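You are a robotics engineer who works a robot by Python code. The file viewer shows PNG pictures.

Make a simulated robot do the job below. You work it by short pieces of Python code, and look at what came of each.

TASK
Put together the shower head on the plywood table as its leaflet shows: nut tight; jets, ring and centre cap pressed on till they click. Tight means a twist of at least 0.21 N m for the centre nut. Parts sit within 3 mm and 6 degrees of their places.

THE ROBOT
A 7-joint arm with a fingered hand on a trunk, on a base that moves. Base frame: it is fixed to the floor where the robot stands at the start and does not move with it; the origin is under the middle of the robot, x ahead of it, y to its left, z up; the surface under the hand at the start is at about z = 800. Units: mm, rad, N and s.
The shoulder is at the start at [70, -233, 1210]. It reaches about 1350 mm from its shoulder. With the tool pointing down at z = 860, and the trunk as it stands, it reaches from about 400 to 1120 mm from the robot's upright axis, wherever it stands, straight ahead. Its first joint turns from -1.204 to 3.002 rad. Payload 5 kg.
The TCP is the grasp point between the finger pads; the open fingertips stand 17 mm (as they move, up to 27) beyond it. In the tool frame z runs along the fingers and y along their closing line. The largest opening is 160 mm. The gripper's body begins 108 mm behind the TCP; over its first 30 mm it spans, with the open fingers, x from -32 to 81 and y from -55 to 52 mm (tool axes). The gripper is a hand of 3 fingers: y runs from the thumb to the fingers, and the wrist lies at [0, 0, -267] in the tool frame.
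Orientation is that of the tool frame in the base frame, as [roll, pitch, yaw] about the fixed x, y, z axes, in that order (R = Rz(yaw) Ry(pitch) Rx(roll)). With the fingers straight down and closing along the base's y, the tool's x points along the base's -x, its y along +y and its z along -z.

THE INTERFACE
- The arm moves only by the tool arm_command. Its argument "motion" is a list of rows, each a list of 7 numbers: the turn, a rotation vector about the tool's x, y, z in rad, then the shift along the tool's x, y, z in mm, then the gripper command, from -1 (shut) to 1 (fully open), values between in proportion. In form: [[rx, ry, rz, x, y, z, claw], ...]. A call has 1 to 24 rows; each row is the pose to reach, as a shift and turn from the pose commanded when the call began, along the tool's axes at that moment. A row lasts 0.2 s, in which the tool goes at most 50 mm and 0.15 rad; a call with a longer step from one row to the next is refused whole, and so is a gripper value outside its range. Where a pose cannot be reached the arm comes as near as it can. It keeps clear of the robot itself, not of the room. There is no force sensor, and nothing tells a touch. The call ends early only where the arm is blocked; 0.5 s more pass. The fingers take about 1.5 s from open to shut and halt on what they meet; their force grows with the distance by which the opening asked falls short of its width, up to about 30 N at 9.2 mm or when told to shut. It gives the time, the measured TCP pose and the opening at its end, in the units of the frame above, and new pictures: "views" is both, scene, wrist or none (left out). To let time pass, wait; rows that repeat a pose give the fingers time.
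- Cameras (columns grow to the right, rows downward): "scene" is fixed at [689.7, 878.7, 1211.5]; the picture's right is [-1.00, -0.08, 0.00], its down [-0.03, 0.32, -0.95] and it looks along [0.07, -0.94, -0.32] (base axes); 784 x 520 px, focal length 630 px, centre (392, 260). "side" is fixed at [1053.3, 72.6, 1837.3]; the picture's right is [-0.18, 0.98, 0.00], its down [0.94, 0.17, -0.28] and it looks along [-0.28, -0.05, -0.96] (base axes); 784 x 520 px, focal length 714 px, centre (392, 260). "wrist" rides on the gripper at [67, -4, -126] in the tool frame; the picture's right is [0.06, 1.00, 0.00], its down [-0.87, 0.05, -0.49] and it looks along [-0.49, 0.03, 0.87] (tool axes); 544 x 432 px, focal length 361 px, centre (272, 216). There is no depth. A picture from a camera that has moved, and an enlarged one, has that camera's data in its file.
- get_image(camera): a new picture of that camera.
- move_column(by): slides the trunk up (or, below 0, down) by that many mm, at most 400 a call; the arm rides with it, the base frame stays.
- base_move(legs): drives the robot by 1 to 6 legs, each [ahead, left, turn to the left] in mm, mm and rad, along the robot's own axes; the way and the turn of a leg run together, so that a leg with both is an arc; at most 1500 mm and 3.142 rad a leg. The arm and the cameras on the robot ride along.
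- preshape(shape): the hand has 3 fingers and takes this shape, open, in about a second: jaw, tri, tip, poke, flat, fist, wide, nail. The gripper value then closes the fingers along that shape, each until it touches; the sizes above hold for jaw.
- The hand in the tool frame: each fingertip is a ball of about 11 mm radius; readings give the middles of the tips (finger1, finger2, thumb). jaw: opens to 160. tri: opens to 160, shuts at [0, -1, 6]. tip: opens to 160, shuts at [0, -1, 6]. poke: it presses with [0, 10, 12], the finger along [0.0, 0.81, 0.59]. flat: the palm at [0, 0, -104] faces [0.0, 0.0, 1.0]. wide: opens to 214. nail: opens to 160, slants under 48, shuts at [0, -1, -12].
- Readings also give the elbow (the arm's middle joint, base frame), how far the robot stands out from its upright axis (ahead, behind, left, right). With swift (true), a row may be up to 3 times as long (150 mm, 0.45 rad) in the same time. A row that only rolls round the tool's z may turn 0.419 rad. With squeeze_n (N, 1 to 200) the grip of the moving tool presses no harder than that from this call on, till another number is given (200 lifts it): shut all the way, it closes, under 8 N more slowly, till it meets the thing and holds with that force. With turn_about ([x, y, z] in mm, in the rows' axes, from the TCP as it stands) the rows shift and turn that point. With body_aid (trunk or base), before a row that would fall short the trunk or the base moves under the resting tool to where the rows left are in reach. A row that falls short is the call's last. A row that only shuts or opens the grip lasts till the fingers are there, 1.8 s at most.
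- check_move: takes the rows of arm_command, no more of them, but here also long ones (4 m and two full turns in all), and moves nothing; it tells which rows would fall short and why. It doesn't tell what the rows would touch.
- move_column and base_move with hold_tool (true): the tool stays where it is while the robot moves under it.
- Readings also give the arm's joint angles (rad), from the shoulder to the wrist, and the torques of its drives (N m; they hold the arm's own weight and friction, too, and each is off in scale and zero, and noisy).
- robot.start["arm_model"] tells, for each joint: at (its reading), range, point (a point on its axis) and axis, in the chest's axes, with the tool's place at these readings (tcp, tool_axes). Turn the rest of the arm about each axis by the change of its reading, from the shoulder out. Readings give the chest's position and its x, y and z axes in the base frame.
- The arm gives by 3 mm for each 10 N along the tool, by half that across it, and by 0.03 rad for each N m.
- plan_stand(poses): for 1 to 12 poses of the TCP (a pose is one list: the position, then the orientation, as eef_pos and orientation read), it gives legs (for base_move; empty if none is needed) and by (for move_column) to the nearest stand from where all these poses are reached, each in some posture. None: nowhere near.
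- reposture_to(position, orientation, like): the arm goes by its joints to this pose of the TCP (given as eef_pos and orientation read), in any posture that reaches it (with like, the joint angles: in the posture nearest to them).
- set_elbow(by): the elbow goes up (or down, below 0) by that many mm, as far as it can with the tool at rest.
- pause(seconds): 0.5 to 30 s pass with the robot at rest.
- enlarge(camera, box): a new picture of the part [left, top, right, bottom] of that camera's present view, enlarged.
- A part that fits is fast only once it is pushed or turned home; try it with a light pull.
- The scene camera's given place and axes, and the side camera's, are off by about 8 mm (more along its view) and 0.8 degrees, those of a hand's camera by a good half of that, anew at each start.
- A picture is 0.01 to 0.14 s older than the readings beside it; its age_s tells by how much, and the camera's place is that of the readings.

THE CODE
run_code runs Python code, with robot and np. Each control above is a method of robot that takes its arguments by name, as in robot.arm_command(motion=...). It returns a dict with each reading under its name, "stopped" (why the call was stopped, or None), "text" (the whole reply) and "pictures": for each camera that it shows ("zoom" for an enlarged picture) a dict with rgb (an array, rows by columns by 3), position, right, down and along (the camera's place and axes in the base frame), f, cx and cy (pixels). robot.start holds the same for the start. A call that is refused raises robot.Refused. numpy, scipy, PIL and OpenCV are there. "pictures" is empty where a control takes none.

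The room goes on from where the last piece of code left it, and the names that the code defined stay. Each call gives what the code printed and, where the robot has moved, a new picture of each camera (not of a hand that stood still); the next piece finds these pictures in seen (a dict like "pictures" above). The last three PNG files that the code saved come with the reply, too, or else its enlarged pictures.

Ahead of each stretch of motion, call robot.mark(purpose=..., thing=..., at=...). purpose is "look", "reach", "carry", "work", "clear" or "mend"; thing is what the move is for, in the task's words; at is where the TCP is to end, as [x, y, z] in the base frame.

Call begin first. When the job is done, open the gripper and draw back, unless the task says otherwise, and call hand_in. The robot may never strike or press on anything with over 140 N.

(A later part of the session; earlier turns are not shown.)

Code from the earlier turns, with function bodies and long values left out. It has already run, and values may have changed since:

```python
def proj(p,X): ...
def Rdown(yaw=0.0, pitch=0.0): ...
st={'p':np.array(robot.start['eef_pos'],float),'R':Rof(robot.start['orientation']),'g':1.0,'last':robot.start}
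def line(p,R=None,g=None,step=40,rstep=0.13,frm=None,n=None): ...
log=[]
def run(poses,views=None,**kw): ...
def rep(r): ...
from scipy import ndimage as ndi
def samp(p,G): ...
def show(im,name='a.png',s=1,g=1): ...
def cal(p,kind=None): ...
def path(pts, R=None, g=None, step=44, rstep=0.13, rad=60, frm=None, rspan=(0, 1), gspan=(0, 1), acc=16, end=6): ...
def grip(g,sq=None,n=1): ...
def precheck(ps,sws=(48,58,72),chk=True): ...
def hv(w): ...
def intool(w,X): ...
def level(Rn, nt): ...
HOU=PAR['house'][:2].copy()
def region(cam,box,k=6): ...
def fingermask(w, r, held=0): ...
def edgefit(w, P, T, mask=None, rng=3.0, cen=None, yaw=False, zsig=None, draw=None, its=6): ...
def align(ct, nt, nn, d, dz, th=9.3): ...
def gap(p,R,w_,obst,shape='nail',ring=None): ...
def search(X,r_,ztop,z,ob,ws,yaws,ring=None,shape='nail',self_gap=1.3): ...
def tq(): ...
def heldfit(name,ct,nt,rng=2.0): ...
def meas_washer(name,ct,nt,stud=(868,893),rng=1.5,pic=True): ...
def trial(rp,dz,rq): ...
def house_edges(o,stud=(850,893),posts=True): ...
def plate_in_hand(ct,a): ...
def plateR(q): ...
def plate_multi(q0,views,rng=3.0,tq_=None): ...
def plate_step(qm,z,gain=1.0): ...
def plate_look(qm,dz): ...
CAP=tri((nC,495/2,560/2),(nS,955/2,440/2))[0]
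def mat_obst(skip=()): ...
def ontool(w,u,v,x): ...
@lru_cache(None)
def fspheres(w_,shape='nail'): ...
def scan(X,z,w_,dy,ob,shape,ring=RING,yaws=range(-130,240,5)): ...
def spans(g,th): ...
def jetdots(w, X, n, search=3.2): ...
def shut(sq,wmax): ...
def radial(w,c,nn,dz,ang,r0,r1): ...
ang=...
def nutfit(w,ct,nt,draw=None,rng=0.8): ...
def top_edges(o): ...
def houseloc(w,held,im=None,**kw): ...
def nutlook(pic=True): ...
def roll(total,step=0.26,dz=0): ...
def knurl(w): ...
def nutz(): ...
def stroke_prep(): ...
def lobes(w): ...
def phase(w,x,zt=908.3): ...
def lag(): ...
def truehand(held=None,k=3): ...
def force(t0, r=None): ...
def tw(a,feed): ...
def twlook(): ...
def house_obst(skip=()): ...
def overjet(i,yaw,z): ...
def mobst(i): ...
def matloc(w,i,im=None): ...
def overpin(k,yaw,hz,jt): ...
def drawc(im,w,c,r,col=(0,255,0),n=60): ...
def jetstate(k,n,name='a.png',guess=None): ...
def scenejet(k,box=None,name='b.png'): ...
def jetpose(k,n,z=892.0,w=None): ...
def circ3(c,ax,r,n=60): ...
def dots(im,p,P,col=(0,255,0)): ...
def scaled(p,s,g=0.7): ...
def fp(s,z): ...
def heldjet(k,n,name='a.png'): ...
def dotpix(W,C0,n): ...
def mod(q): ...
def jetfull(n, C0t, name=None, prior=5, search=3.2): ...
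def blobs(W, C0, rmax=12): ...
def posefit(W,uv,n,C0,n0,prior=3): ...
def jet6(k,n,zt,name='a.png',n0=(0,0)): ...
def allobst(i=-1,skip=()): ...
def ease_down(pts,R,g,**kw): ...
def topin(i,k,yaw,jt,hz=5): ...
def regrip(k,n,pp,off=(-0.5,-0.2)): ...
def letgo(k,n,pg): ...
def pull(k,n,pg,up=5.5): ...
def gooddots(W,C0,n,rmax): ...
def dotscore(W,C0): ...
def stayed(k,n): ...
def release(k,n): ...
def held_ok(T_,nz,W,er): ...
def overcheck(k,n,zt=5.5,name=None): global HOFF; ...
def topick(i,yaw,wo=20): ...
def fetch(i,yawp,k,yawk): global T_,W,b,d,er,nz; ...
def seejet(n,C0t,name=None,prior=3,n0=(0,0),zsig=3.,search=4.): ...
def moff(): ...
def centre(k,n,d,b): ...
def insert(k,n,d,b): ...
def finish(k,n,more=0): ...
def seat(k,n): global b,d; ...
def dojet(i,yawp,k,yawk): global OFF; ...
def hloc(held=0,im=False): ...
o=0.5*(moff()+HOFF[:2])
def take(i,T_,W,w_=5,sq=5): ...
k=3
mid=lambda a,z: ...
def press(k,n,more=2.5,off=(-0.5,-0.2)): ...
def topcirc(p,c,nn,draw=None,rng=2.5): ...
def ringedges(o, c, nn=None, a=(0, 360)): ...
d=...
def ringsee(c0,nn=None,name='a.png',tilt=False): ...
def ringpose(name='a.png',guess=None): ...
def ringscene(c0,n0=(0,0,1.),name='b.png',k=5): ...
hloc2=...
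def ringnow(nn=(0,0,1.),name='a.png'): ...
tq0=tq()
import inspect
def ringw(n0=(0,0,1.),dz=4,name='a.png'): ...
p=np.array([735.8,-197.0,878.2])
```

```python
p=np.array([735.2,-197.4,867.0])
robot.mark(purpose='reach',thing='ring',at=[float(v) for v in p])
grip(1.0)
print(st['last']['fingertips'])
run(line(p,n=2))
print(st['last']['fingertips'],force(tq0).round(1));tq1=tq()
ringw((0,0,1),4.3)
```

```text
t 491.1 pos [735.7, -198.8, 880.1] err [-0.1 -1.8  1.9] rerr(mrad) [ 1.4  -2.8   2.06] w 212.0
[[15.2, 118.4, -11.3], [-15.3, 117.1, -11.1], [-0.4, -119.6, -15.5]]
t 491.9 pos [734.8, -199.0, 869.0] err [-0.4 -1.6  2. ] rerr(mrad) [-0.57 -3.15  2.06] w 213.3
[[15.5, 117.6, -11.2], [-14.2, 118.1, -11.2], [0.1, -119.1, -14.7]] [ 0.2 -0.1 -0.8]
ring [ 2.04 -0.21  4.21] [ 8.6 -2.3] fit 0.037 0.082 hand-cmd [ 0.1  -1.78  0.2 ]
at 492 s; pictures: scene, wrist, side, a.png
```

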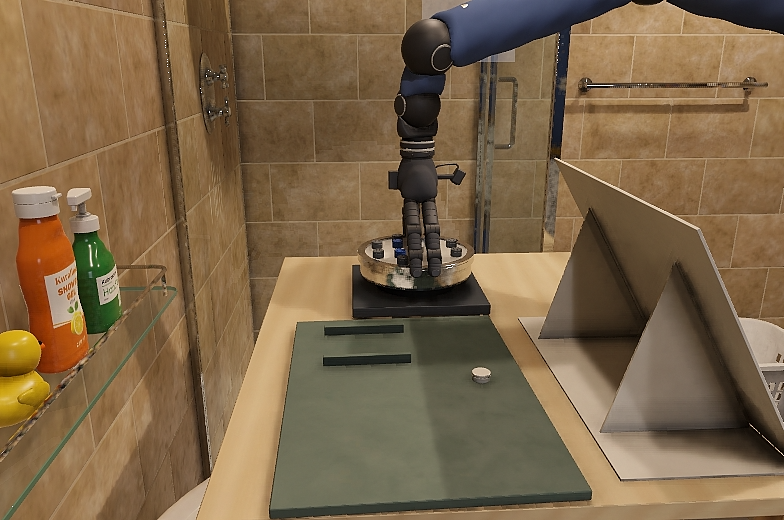

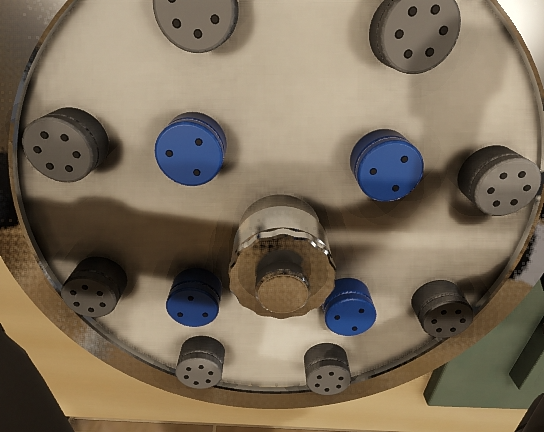

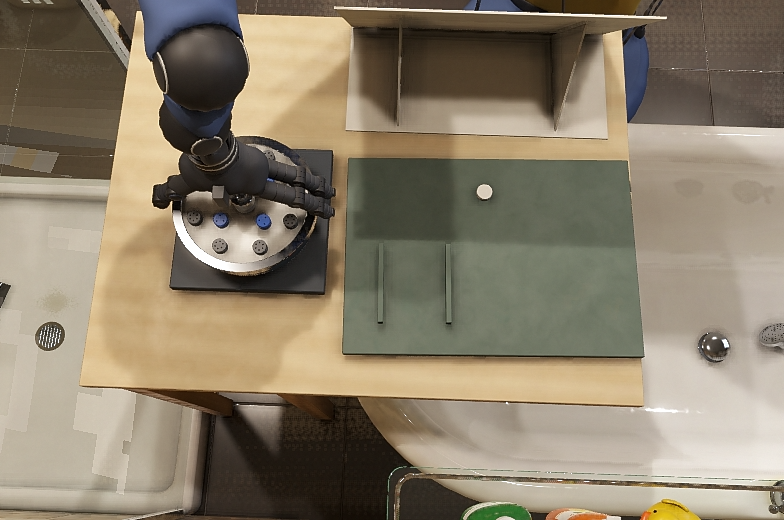

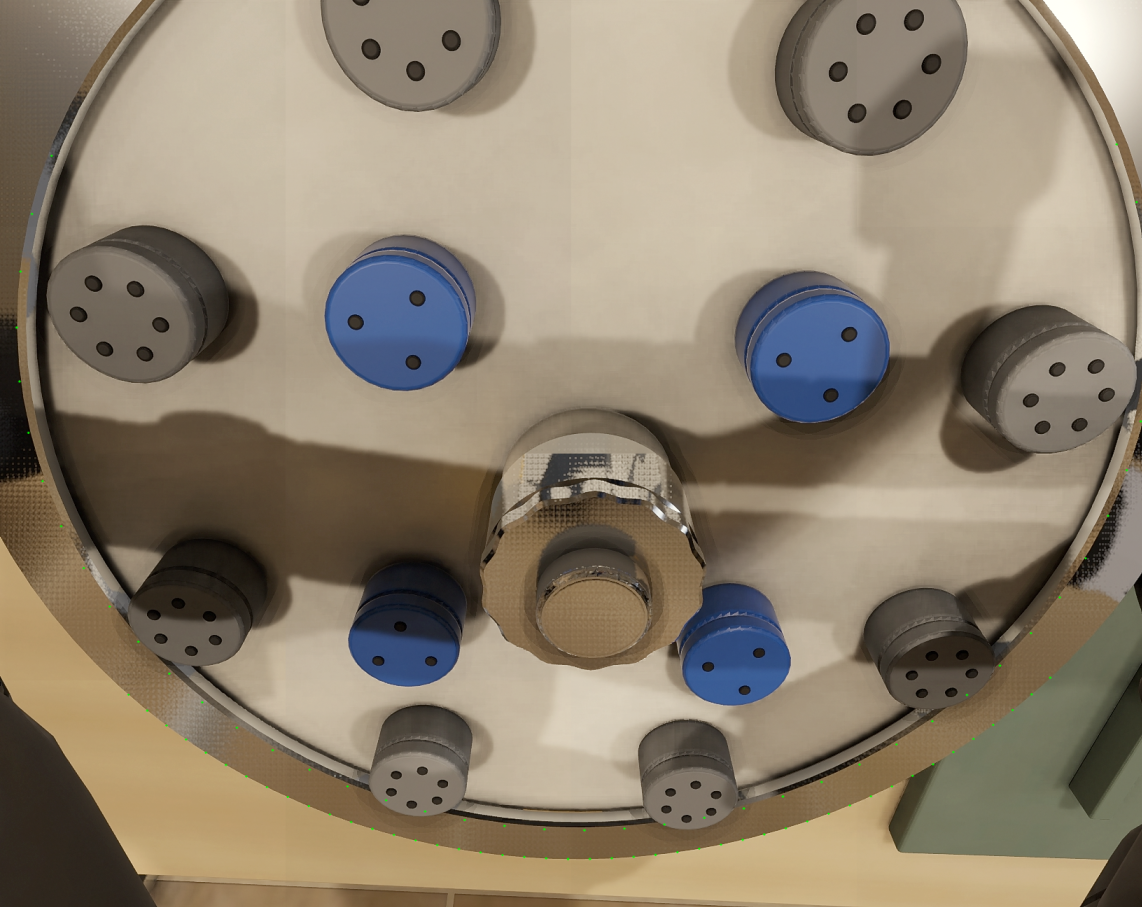

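```python
p=st['p']+np.array([0,0,5.0])
robot.mark(purpose='work',thing='ring',at=[float(v) for v in p])
grip(0.7,14);print(st['last']['fingertips'],force(tq1).round(1))
run(line(p,n=3));print(st['last']['fingertips'],force(tq1).round(1))
ringw((0,0,1),4.3);ringscene(np.r_[HOU,883.5],(0,0,1.))
```

```text
t 493.0 pos [735.7, -198.2, 869.4] err [ 0.5 -0.8  2.4] rerr(mrad) [-0.57 -3.15  2.06] w 207.1
[[14.2, 113.8, -9.1], [-15.1, 114.2, -8.9], [-0.1, -114.0, -10.9]] [ 0.3 -0.2  3.3]
t 493.8 pos [735.9, -198.4, 870.7] err [ 0.7 -1.  -1.3] rerr(mrad) [-0.92 -1.18  2.06] w 206.8
[[15.1, 112.6, -8.3], [-15.1, 114.2, -8.9], [-0.1, -114.0, -10.9]] [-0.6 -2.8 -1.7]
ring [0.68 0.2  4.39] [4.4 1.5] fit 0.030 0.072 hand-cmd [ 0.42 -1.69 -2.75]
scene fit 0.152 [ 735.14 -195.61  884.25] normal mrad [-0.1  2.7]
at 494 s; pictures: scene, wrist, side, a.png, b.png
```

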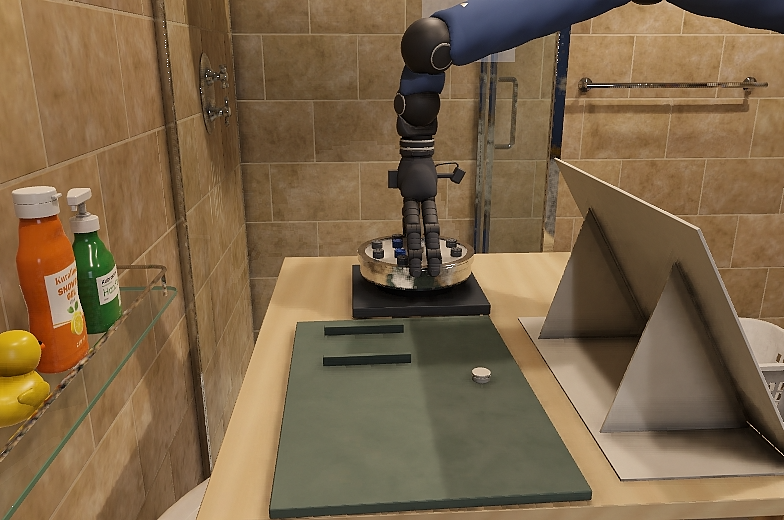

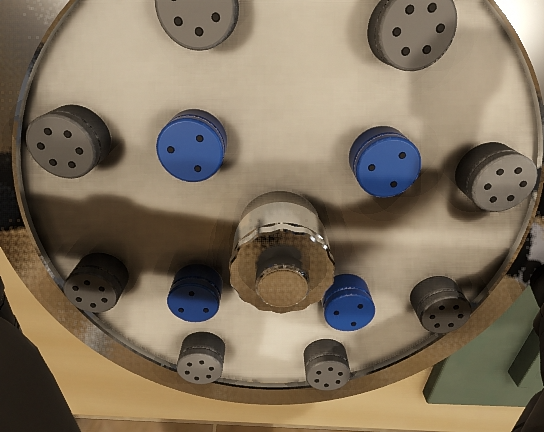

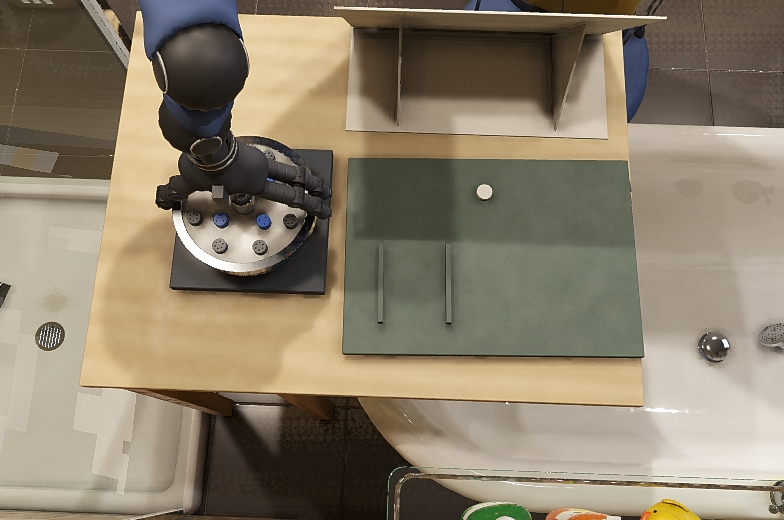

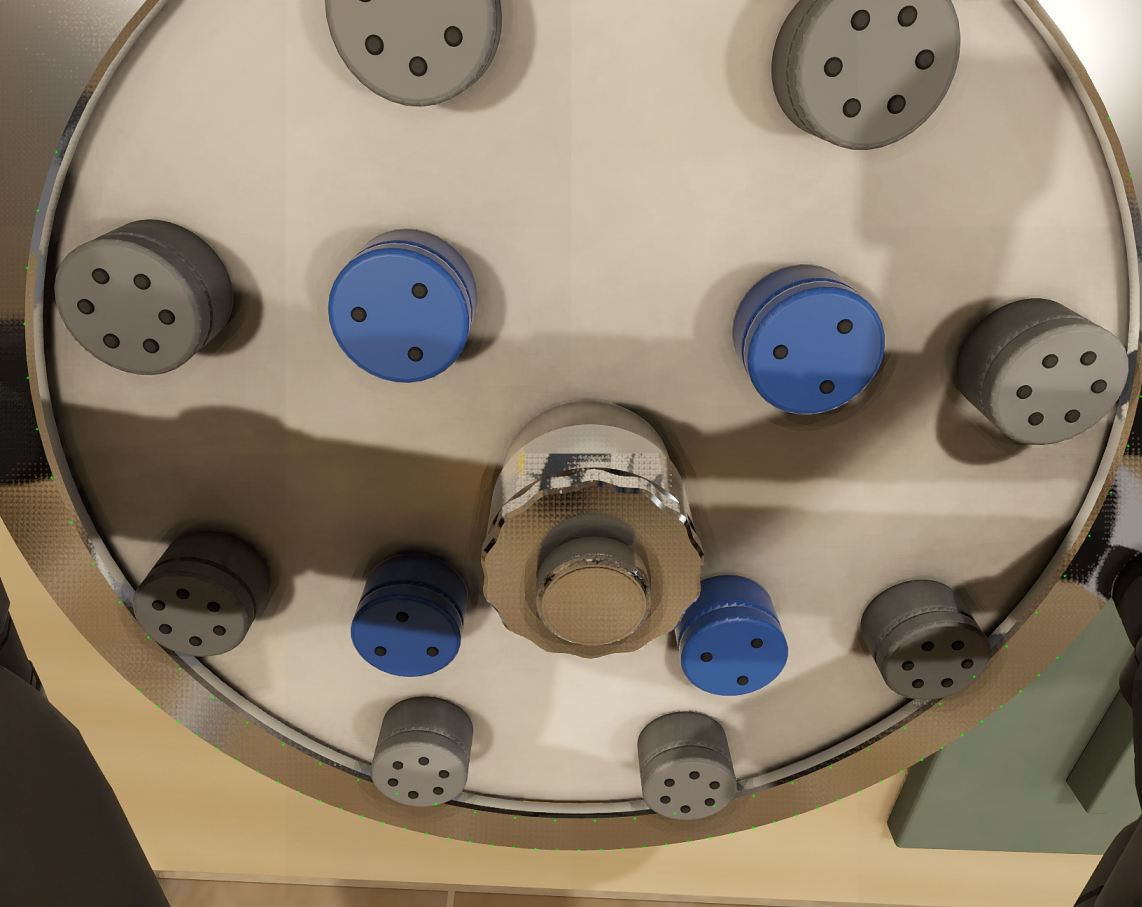

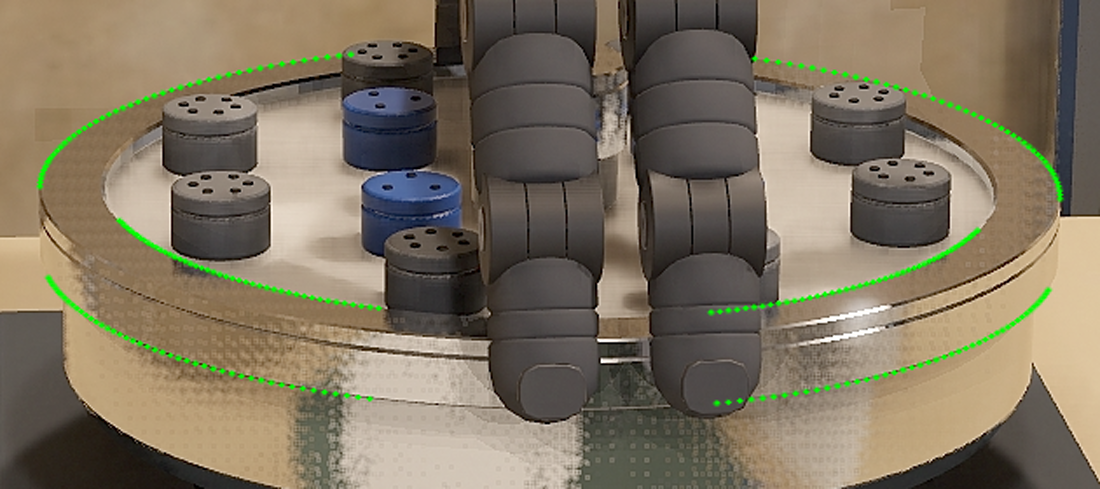

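```python
p=st['p']+np.array([0,0.3,2.0])
robot.mark(purpose='work',thing='ring',at=[float(v) for v in p])
run(line(p,n=1));print(st['last']['fingertips'],force(tq1).round(1))
ringw((0,0,1),4.3);ringscene(np.r_[HOU,883.5],(0,0,1.))
```

```text
t 494.2 pos [735.5, -198.0, 873.9] err [ 0.3 -0.9 -0.1] rerr(mrad) [ 3.36 -2.45  0.06] w 206.2
[[16.0, 112.2, -7.9], [-15.5, 111.6, -7.9], [-0.1, -114.0, -10.9]] [ 2.9 -3.3 -2.8]
ring [0.84 0.18 4.38] [4.2 1.6] fit 0.027 0.076 hand-cmd [-0.39 -1.85 -1.39]
scene fit 0.142 [ 735.13 -195.36  884.32] normal mrad [-0.2  2.5]
at 494 s; pictures: scene, wrist, side, a.png, b.png
```

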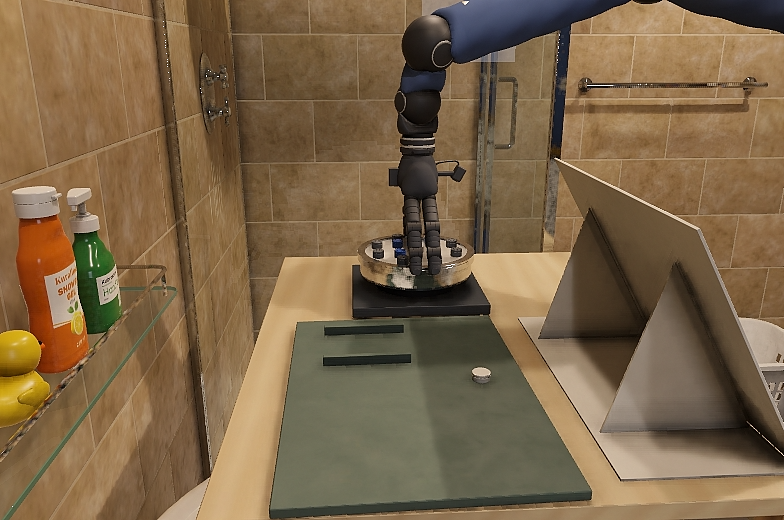

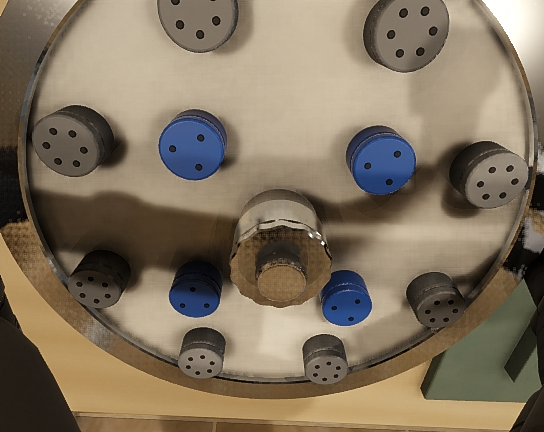

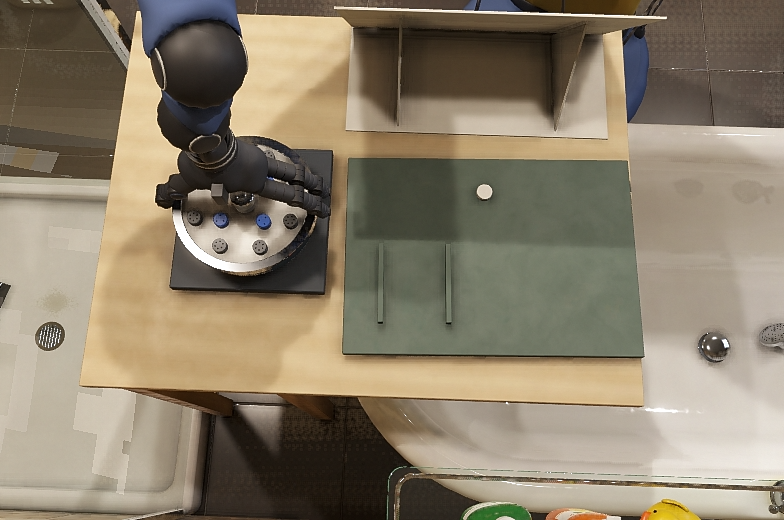

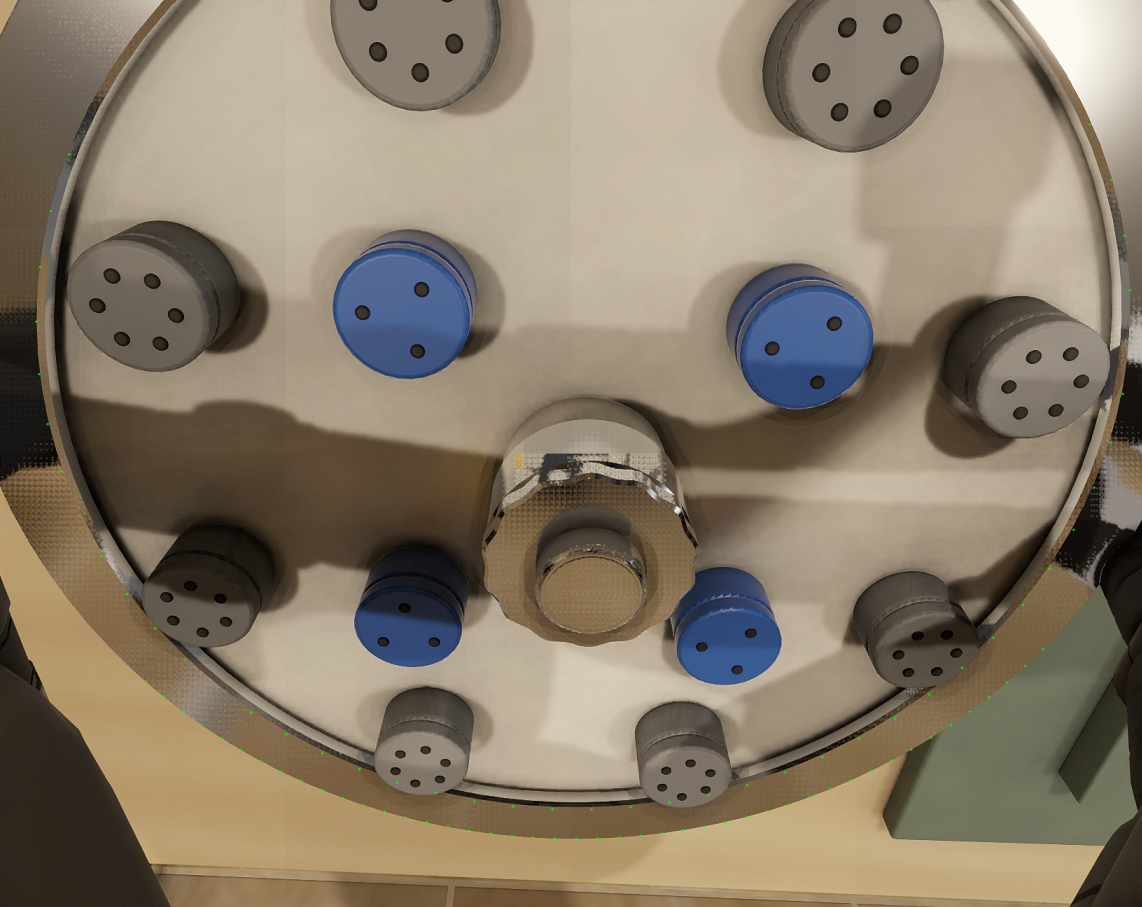

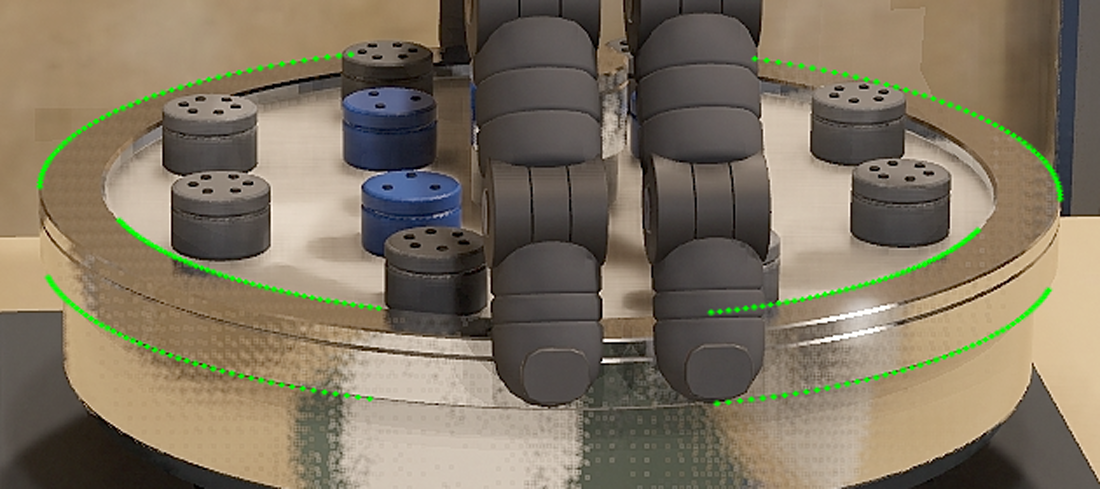

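```python
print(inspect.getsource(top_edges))
w,x,un,e=hloc2()
a=cal(region('wrist',(230,350,320,410),6))
import matplotlib
ang=np.radians(np.linspace(4,14,21))
zz=np.arange(874,886,0.05)
Pp=np.stack([np.stack([HOU[0]+91.2*np.cos(t)+0*zz,HOU[1]+91.2*np.sin(t)+0*zz,zz],1) for t in ang])+x[:3]
I=samp(a,Pp).mean(0).mean(1)
d=np.gradient(ndi.gaussian_filter1d(I,1.2))
pk=[i for i in range(1,len(d)-1) if abs(d[i])>1.2 and abs(d[i])>=abs(d[i-1]) and abs(d[i])>abs(d[i+1])]
o=un(a['position']);k=(np.linalg.norm(o[:2]-HOU-91.2*np.array([1,0.15])))/(o[2]-880)
print('slope',k)
for i in pk: print('z on r=91.2: %.2f'%zz[i],'d %.1f'%d[i],' r on plate top %.2f'%(91.2+(zz[i]-878)*k))
show(a,'a.png',2,0.7)
```

```text
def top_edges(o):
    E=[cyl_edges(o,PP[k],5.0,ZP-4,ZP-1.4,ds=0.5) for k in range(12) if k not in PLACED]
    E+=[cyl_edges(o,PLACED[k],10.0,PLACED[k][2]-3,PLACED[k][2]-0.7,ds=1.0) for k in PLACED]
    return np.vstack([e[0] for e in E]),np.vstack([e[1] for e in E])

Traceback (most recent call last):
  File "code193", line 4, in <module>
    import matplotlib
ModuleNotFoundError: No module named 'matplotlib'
at 494 s; pictures: 3554_zoom.png, 3556_zoom.png, 3557_zoom.png
```

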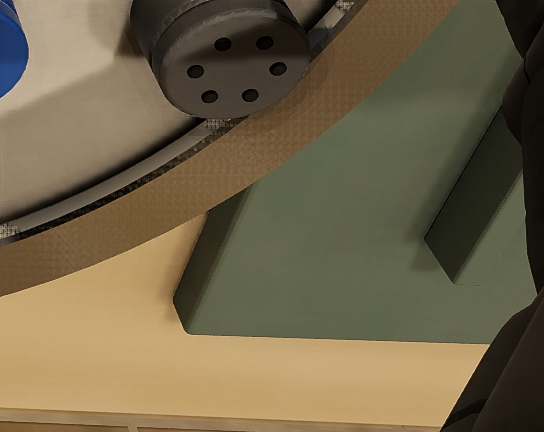

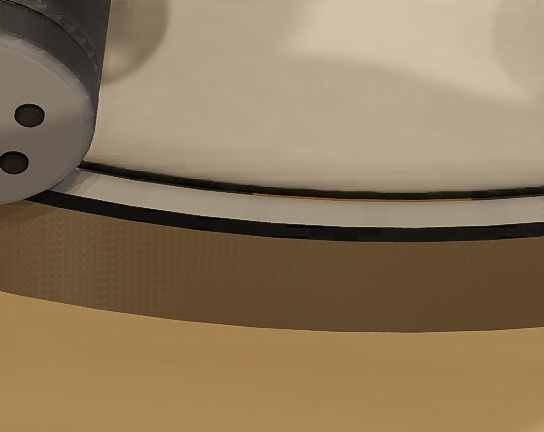

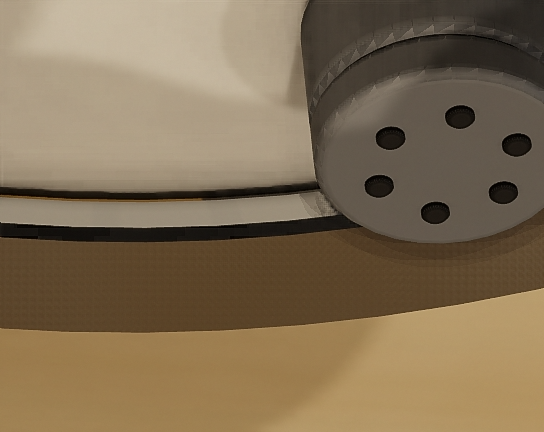

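```python
ang=np.radians(np.linspace(4,14,21))
zz=np.arange(874,886,0.05)
Pp=np.stack([np.stack([HOU[0]+91.2*np.cos(t)+0*zz,HOU[1]+91.2*np.sin(t)+0*zz,zz],1) for t in ang])+x[:3]
I=samp(a,Pp).mean(0).mean(1)
d=np.gradient(ndi.gaussian_filter1d(I,1.2))
pk=[i for i in range(1,len(d)-1) if abs(d[i])>1.2 and abs(d[i])>=abs(d[i-1]) and abs(d[i])>abs(d[i+1])]
o=un(a['position']);k=(np.linalg.norm(o[:2]-HOU-91.2*np.array([1,0.15])))/(o[2]-880)
print('slope',k)
for i in pk: print('z on r=91.2: %.2f'%zz[i],'d %.1f'%d[i],' r on plate top %.2f'%(91.2+(zz[i]-878)*k))
show(a,'a.png',2,0.7)
```

```text
slope 1.379290970565778
z on r=91.2: 877.55 d -1.2  r on plate top 90.58
z on r=91.2: 878.40 d -16.0  r on plate top 91.75
z on r=91.2: 878.90 d -1.4  r on plate top 92.44
z on r=91.2: 879.15 d 16.1  r on plate top 92.79
z on r=91.2: 879.35 d 12.7  r on plate top 93.06
z on r=91.2: 879.60 d 1.9  r on plate top 93.41
z on r=91.2: 881.55 d 1.5  r on plate top 96.10
z on r=91.2: 881.75 d -31.8  r on plate top 96.37
z on r=91.2: 883.10 d 16.1  r on plate top 98.23
at 494 s; pictures: a.png
```

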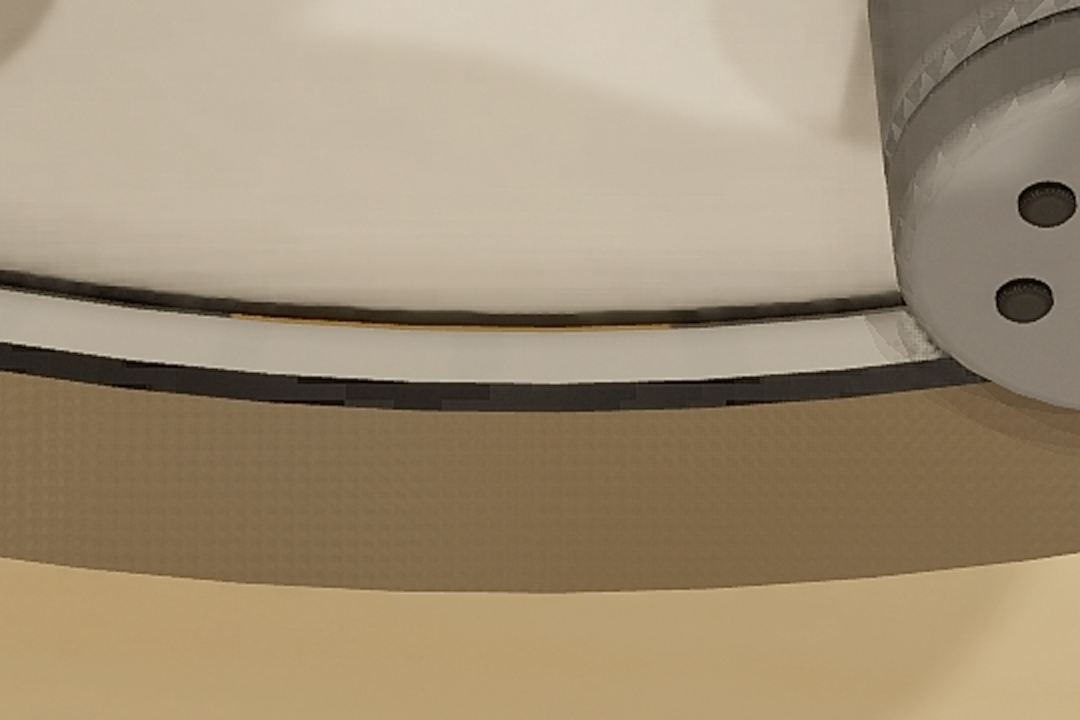

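```python
s0=cal(robot.get_image(camera='scene')['pictures']['scene'],'scene');uv=proj(s0,np.array([CAP])-[0,0,5])[0]
S=cal(region('scene',(uv[0]-20,uv[1]-16,uv[0]+20,uv[1]+16),6));show(S,'a.png',4,1)
s1=cal(robot.get_image(camera='side')['pictures']['side'],'side');uv=proj(s1,np.array([CAP])-[0,0,5])[0]
S1=cal(region('side',(uv[0]-20,uv[1]-16,uv[0]+20,uv[1]+16),6));show(S1,'b.png',4,1)
```

```text
at 494 s; pictures: a.png, b.png
```

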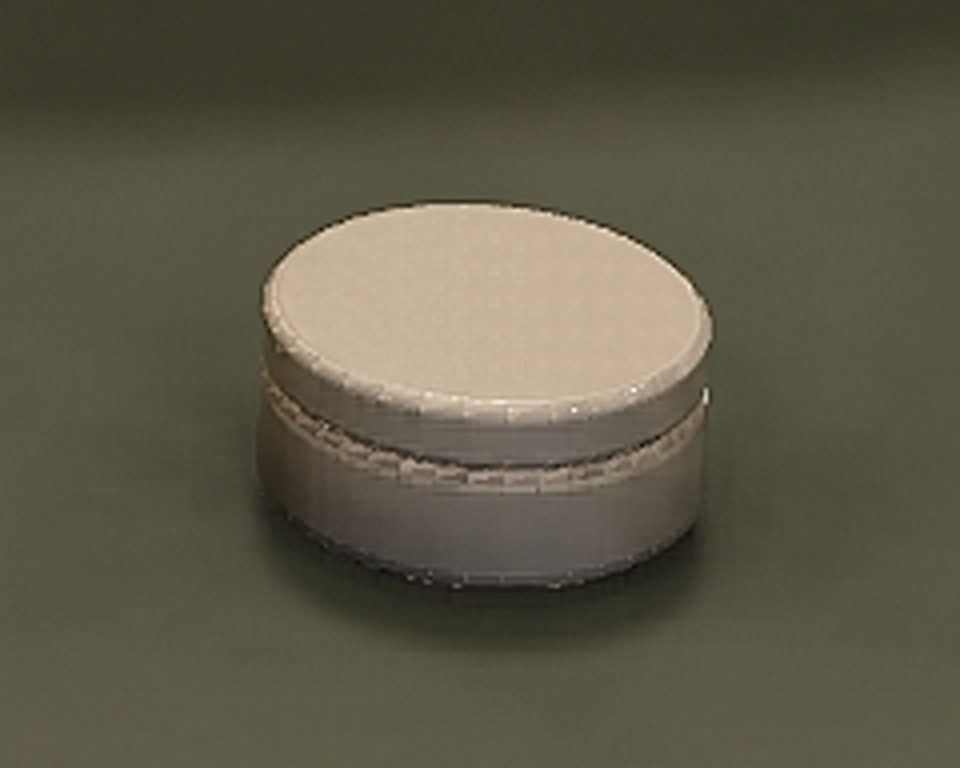

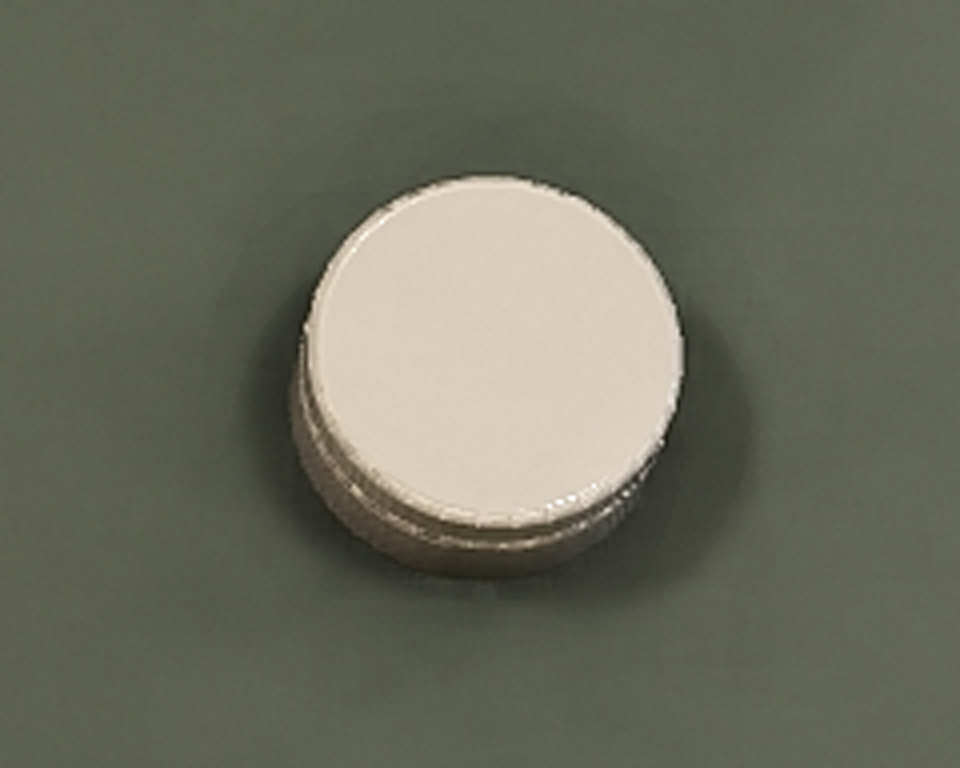

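```python
for l_ in log:
    r_=l_[3]
    if r_.get('shape')=='nail' : print(r_['clock'],np.round(l_[0],1),r_['eef_pos'],round((l_[2]+1)*80,1),r_['grip_width'],r_['fingertips'])
print('---')
for l_ in log[-130:-85]:
    r_=l_[3]
    if r_.get('shape')=='tri' : print(r_['clock'],np.round(l_[0],1),r_['eef_pos'],round((l_[2]+1)*80,1),r_['grip_width'],r_['fingertips'])
```

```text
0 17.9 [[15.3, 19.4, -12.5], [-15.3, 19.6, -12.1], [-0.2, -21.7, -14.2]]
57.8 [ 733.8 -198.5  907.5] [733.0, -201.3, 908.6] 0.0 17.8 [[14.9, 19.0, -12.2], [-15.3, 19.6, -12.1], [0.2, -22.1, -13.4]]
59.2 [ 735.6 -196.6  890. ] [736.3, -198.5, 894.0] 0 18.3 [[15.0, 17.6, -13.6], [-14.9, 17.3, -13.1], [-0.4, -21.2, -13.6]]
60.9 [ 735.6 -196.6  892.5] [735.5, -197.7, 892.3] 40.0 39.0 [[15.1, 29.7, -12.0], [-15.2, 30.0, -11.9], [-0.3, -32.2, -12.8]]
64.5 [714.2 269.4 842. ] [714.4, 268.5, 841.4] 45.0 42.5 [[14.8, 32.7, -11.2], [-14.9, 32.6, -11.6], [0.0, -33.4, -12.5]]
65.4 [712.4 270.8 809.5] [712.8, 269.7, 810.9] 45.0 43.0 [[14.8, 32.7, -11.2], [-15.1, 31.8, -12.8], [0.0, -33.4, -12.5]]
66.3 [712.4 270.8 809.5] [711.7, 270.7, 810.0] 0 37.4 [[14.6, 28.9, -11.6], [-15.1, 29.0, -12.4], [0.0, -29.1, -14.0]]
67.6 [712.4 270.8 839.5] [710.9, 269.8, 839.1] 0 35.4 [[15.1, 28.5, -12.0], [-14.5, 28.0, -11.5], [-0.1, -29.0, -12.8]]
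71.5 [ 736.2 -198.1  909.2] [735.2, -201.2, 909.3] 0.0 35.4 [[15.1, 28.5, -12.0], [-14.5, 28.0, -11.5], [-0.1, -29.0, -12.8]]
72.8 [ 736.5 -197.7  904.6] [735.9, -199.4, 906.5] 0.0 35.4 [[15.1, 28.5, -12.0], [-14.5, 28.0, -11.5], [-0.1, -29.0, -12.8]]
74.0 [ 736.3 -197.8  889.7] [736.0, -197.9, 892.2] 0 34.8 [[15.1, 28.5, -12.0], [-14.5, 28.0, -11.5], [-0.1, -29.0, -12.8]]
75.1 [ 736.3 -197.8  889.7] [736.7, -198.6, 891.1] 47.5 47.9 [[15.2, 33.9, -12.0], [-14.9, 34.6, -12.1], [0.8, -35.9, -12.7]]
77.7 [ 504.  -254.5  838. ] [503.9, -254.2, 838.7] 38.0 38.2 [[14.8, 28.4, -12.2], [-15.0, 29.2, -11.9], [0.7, -31.4, -13.7]]
78.9 [ 505.1 -253.3  801.2] [503.5, -253.4, 803.8] 38.0 38.1 [[14.8, 28.4, -12.2], [-15.0, 29.2, -11.9], [0.7, -31.4, -13.7]]
79.6 [ 505.1 -253.3  801.2] [503.7, -253.3, 803.4] 0 27.6 [[15.7, 21.7, -12.7], [-14.7, 21.9, -11.9], [0.5, -25.5, -13.1]]
80.9 [ 505.1 -253.3  831.2] [503.6, -253.2, 832.1] 0 20.0 [[15.6, 20.1, -11.5], [-15.2, 19.5, -12.3], [0.5, -22.9, -13.7]]
84.0 [ 736.5 -197.2  911.8] [737.0, -196.7, 912.6] 0.0 19.8 [[15.6, 20.1, -11.5], [-15.2, 19.5, -12.3], [0.5, -22.9, -13.7]]
84.7 [ 735.5 -198.9  905.3] [735.5, -199.1, 905.3] 0.0 19.8 [[15.6, 20.1, -11.5], [-15.2, 19.5, -12.3], [0.5, -22.9, -13.7]]
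86.1 [ 735.5 -198.9  883.4] [734.6, -198.9, 884.1] 0 19.8 [[15.1, 18.2, -12.2], [-15.2, 19.5, -12.3], [0.5, -22.9, -13.7]]
87.1 [ 736.2 -198.9  874.9] [735.4, -199.8, 877.9] 0 20.0 [[15.1, 18.2, -12.2], [-15.2, 19.5, -12.3], [0.5, -22.9, -13.7]]
88.6 [ 736.2 -198.9  876.4] [734.9, -199.6, 878.3] 35.0 36.2 [[15.6, 28.0, -12.7], [-15.2, 28.1, -10.5], [0.4, -32.0, -13.8]]
90.1 [ 725. -165.  950.] [725.3, -164.6, 949.8] 60.0 57.3 [[14.3, 40.9, -3.2], [-15.6, 40.9, -2.9], [0.0, -41.6, -3.6]]
---
286.3 [575.8 270.  850.5] [574.1, 269.6, 850.3] 20.0 19.2 [[15.0, 19.6, 6.4], [-14.8, 19.5, 6.6], [0.4, -22.2, 4.8]]
287.4 [576.3 271.1 830.2] [576.7, 270.4, 830.2] 16.5 17.4 [[16.1, 18.7, 5.4], [-14.5, 18.3, 6.6], [0.5, -18.8, 3.8]]
288.5 [576.3 271.1 830.2] [576.9, 270.4, 830.2] 5.0 9.3 [[14.9, 15.3, 5.8], [-15.4, 11.7, 6.2], [0.6, -15.7, 4.1]]
293.5 [ 765.8 -226.7  910.3] [765.0, -227.6, 911.5] 5.0 8.1 [[14.7, 12.8, 5.9], [-15.4, 11.7, 6.2], [0.6, -15.7, 4.1]]
294.3 [ 765.4 -225.9  900.2] [764.5, -226.1, 902.7] 5.0 8.0 [[14.7, 12.8, 5.9], [-15.4, 11.7, 6.2], [-0.2, -13.9, 4.3]]
295.5 [ 765.4 -225.9  898.7] [764.0, -225.9, 900.4] 17.0 15.8 [[15.8, 18.0, 6.1], [-14.9, 18.7, 6.3], [-1.1, -18.7, 4.2]]
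297.0 [ 776.  -222.1  915.6] [774.6, -222.8, 917.1] 0 0.0 [[15.4, 8.6, 5.9], [-14.2, 9.2, 5.9], [0.0, -8.9, 5.0]]
298.0 [ 776.  -222.1  899.6] [775.4, -222.2, 907.7] 0 0.0 [[15.7, 5.5, 4.4], [-15.4, 4.2, 4.0], [0.9, -3.1, 0.8]]
299.4 [ 766.3 -225.1  895.4] [766.8, -226.1, 897.8] 18.0 17.4 [[14.2, 19.2, 5.5], [-14.4, 20.1, 7.7], [-0.7, -21.0, 4.6]]
300.1 [ 766.3 -225.1  895.4] [766.4, -225.4, 898.0] 6.0 9.5 [[14.5, 14.5, 5.9], [-15.0, 13.9, 6.2], [-0.5, -14.4, 4.0]]
301.0 [ 766.3 -225.1  900.6] [766.0, -225.1, 901.6] 6.0 5.1 [[15.1, 11.8, 5.4], [-15.4, 12.6, 6.0], [0.2, -12.1, 4.2]]
304.0 [657.  -40.2 850.5] [656.0, -39.9, 851.8] 20.0 20.0 [[14.8, 19.2, 6.4], [-15.1, 20.0, 5.5], [0.2, -22.7, 5.4]]
305.0 [658.6 -38.8 829.2] [658.1, -38.0, 830.4] 16.5 18.5 [[14.4, 17.1, 4.6], [-14.2, 18.6, 4.9], [-0.1, -18.1, 4.0]]
305.9 [658.6 -38.8 829.2] [658.1, -38.0, 830.4] 5.0 11.3 [[15.3, 14.3, 6.6], [-15.1, 17.0, 6.6], [0.1, -16.2, 4.4]]
308.9 [ 714.2 -269.6  910.2] [711.4, -271.5, 910.1] 5.0 10.7 [[15.4, 13.3, 5.2], [-15.1, 17.0, 6.6], [0.1, -16.2, 4.4]]
309.6 [ 715.  -267.6  905. ] [713.5, -269.1, 906.8] 5.0 10.6 [[15.4, 13.3, 5.2], [-15.1, 17.0, 6.6], [0.1, -16.2, 4.4]]
310.5 [ 714.3 -267.9  899.1] [713.4, -268.6, 902.1] 5.0 10.8 [[15.4, 13.3, 5.2], [-15.1, 17.0, 6.6], [0.1, -16.2, 4.4]]
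311.5 [ 714.3 -267.9  897.6] [714.5, -269.7, 897.7] 17.0 16.1 [[15.6, 16.7, 5.0], [-15.0, 18.1, 6.3], [0.2, -18.6, 4.3]]
312.9 [ 724.1 -269.4  915.6] [724.1, -269.6, 915.8] 0 0.1 [[14.6, 9.7, 6.0], [-14.8, 9.3, 7.5], [-0.6, -9.7, 4.9]]
313.9 [ 724.1 -269.4  899.6] [722.6, -269.8, 907.3] 0 0.1 [[15.1, 3.7, 4.5], [-15.0, 4.1, 5.0], [-0.3, -3.0, 1.9]]
315.6 [ 713.6 -268.1  895.4] [712.9, -267.1, 897.5] 18.0 18.2 [[15.2, 19.5, 5.6], [-15.0, 19.3, 5.8], [0.5, -20.7, 5.1]]
316.3 [ 713.6 -268.1  895.4] [710.8, -268.4, 897.7] 6.0 10.0 [[15.8, 14.0, 6.1], [-14.5, 15.0, 6.6], [-0.1, -15.1, 3.9]]
317.0 [ 713.6 -268.1  900.6] [711.2, -267.4, 902.2] 6.0 7.2 [[15.0, 12.3, 4.9], [-14.5, 15.0, 6.6], [0.0, -11.6, 4.6]]
322.4 [664.6  52.1 850.5] [663.1, 54.2, 851.6] 20.0 19.7 [[14.0, 20.2, 6.5], [-15.0, 20.7, 6.2], [-0.3, -22.5, 5.4]]
323.4 [666.1  52.7 827.9] [666.1, 51.7, 829.6] 16.5 18.0 [[15.8, 18.4, 5.7], [-15.2, 18.0, 5.0], [-0.1, -19.6, 3.5]]
324.1 [666.1  52.7 827.9] [667.0, 52.6, 831.2] 5.0 13.3 [[15.3, 16.8, 6.4], [-14.2, 16.1, 6.0], [0.1, -16.4, 4.0]]
327.8 [ 770.1 -260.9  910.1] [769.9, -258.9, 911.2] 5.0 9.0 [[15.0, 15.9, 7.7], [-15.2, 15.1, 5.7], [0.6, -15.9, 4.3]]
328.9 [ 769.8 -261.4  899.3] [768.5, -262.0, 901.5] 5.0 10.7 [[15.2, 15.5, 6.3], [-15.2, 15.1, 5.7], [-0.4, -15.2, 4.7]]
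329.8 [ 769.8 -261.4  899.3] [767.7, -260.1, 899.3] 17.0 15.7 [[14.5, 18.3, 6.4], [-14.9, 17.9, 6.2], [0.1, -17.9, 4.3]]
331.3 [ 780.7 -261.7  915.6] [778.4, -263.0, 916.6] 0 0.3 [[14.8, 9.4, 5.7], [-14.9, 8.8, 6.2], [0.1, -8.2, 4.8]]
332.3 [ 780.7 -261.7  899.6] [778.2, -263.1, 907.0] 0 0.3 [[14.6, 5.9, 4.8], [-15.0, 5.1, 4.6], [-0.1, -1.7, 1.4]]
333.8 [ 770.1 -260.1  895.4] [768.5, -261.2, 898.2] 18.0 17.5 [[15.3, 19.9, 7.1], [-14.6, 18.4, 6.3], [0.4, -21.0, 5.5]]
334.5 [ 770.1 -260.1  895.4] [768.6, -261.3, 897.8] 6.0 8.8 [[14.2, 14.1, 6.4], [-13.8, 13.7, 6.1], [-0.3, -15.8, 4.1]]
335.4 [ 770.1 -260.1  900.6] [771.1, -260.8, 902.9] 6.0 6.1 [[14.9, 10.6, 4.5], [-15.4, 11.8, 6.2], [-0.2, -12.2, 3.5]]
338.9 [647.3 110.  850.5] [646.2, 107.4, 850.9] 20.0 21.7 [[15.4, 20.2, 6.0], [-15.7, 21.4, 5.7], [-0.1, -22.1, 3.3]]
340.0 [649.9 112.5 828.4] [648.8, 111.3, 830.1] 16.5 18.8 [[14.6, 16.9, 6.2], [-15.7, 18.7, 5.6], [-0.4, -18.9, 4.2]]
345.4 [649.9 112.5 828.4] [647.7, 111.3, 830.9] 5.0 16.9 [[15.4, 19.1, 6.7], [-15.7, 18.7, 5.6], [-0.3, -19.7, 5.2]]
346.6 [649.9 112.5 830. ] [648.1, 111.2, 831.1] 5.0 17.2 [[15.4, 19.1, 6.7], [-15.7, 18.7, 5.6], [-0.3, -19.7, 5.2]]
351.1 [649.9 112.5 831.7] [649.8, 111.8, 832.0] 4.5 16.2 [[15.4, 19.1, 6.7], [-15.7, 18.7, 5.6], [-0.3, -19.7, 5.2]]
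351.8 [648.6 111.6 830.8] [647.9, 110.2, 829.9] 21.0 19.9 [[14.7, 21.6, 5.7], [-15.2, 21.4, 6.1], [0.4, -21.3, 5.1]]
352.9 [648.6 111.6 830.8] [648.1, 110.2, 830.1] 5.0 12.7 [[15.0, 15.8, 6.1], [-15.0, 15.9, 5.9], [0.4, -17.1, 2.9]]
353.7 [648.6 111.6 839.8] [647.8, 110.7, 840.0] 5.0 12.2 [[15.0, 15.8, 6.1], [-15.0, 15.9, 5.9], [-0.9, -15.3, 4.1]]
357.4 [ 694.6 -135.5  911.2] [693.9, -136.0, 912.3] 5.0 9.9 [[14.9, 15.5, 6.2], [-15.0, 15.9, 5.9], [-0.2, -16.5, 5.2]]
358.5 [ 694.1 -136.3  900.3] [692.7, -135.5, 902.8] 5.0 10.1 [[14.9, 15.5, 6.2], [-15.3, 15.9, 6.4], [-0.5, -14.7, 3.9]]
359.8 [ 694.1 -136.3  900.3] [693.6, -136.1, 901.0] 17.0 16.7 [[14.6, 19.2, 6.5], [-15.4, 18.3, 5.7], [0.1, -19.6, 3.3]]
at 494 s; pictures: none, as the robot has not moved
```

```python
RING=None
R10=Rdown(10);print(R10.round(3),st['R'].round(3))
p0=st['p'].copy();p1=np.array([730.,-180.,952.])
ps=path([np.r_[p0[:2],925],p1],R10,1.0,rad=25,acc=12,rspan=(0.3,1),frm=(p0,st['R'],1.0))
if precheck(ps):
    robot.mark(purpose='clear',thing='ring',at=[float(v) for v in p1])
    grip(1.0);run(ps)
    robot.mark(purpose='reach',thing='centre cap',at=[float(CAP[0]),float(CAP[1]),810.0])
    r=robot.preshape(shape='nail');st['last']=r;st['g']=1.0;rep(r)
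ringscene(np.r_[HOU,883.5],(0,0,1.))
```

```text
[[-0.98 -0.17  0.  ]
 [-0.17  0.98  0.  ]
 [ 0.    0.   -1.  ]] [[-0.98 -0.17 -0.  ]
 [-0.17  0.98  0.01]
 [ 0.    0.02 -1.  ]]
5 rows; min clear glass/board [[154.0, 154.0], [132.0, 154.0], [111.0, 154.0]] every row is in reach
t 495.5 pos [733.2, -197.1, 875.6] err [-2.   0.   1.6] rerr(mrad) [-0.57 -3.15  2.06] w 213.3
t 496.8 pos [729.9, -181.3, 953.6] err [-0.1 -1.3  1.6] rerr(mrad) [-1.92  1.69  1.06] w 211.8
t 497.7 pos [729.9, -181.6, 953.1] err [-0.1 -1.6  1.1] rerr(mrad) [-0.11  4.04  1.06] w 159.1
scene fit 0.161 [ 735.1  -193.76  884.81] normal mrad [0.2 1.6]
at 498 s; pictures: scene, wrist, side, b.png
```

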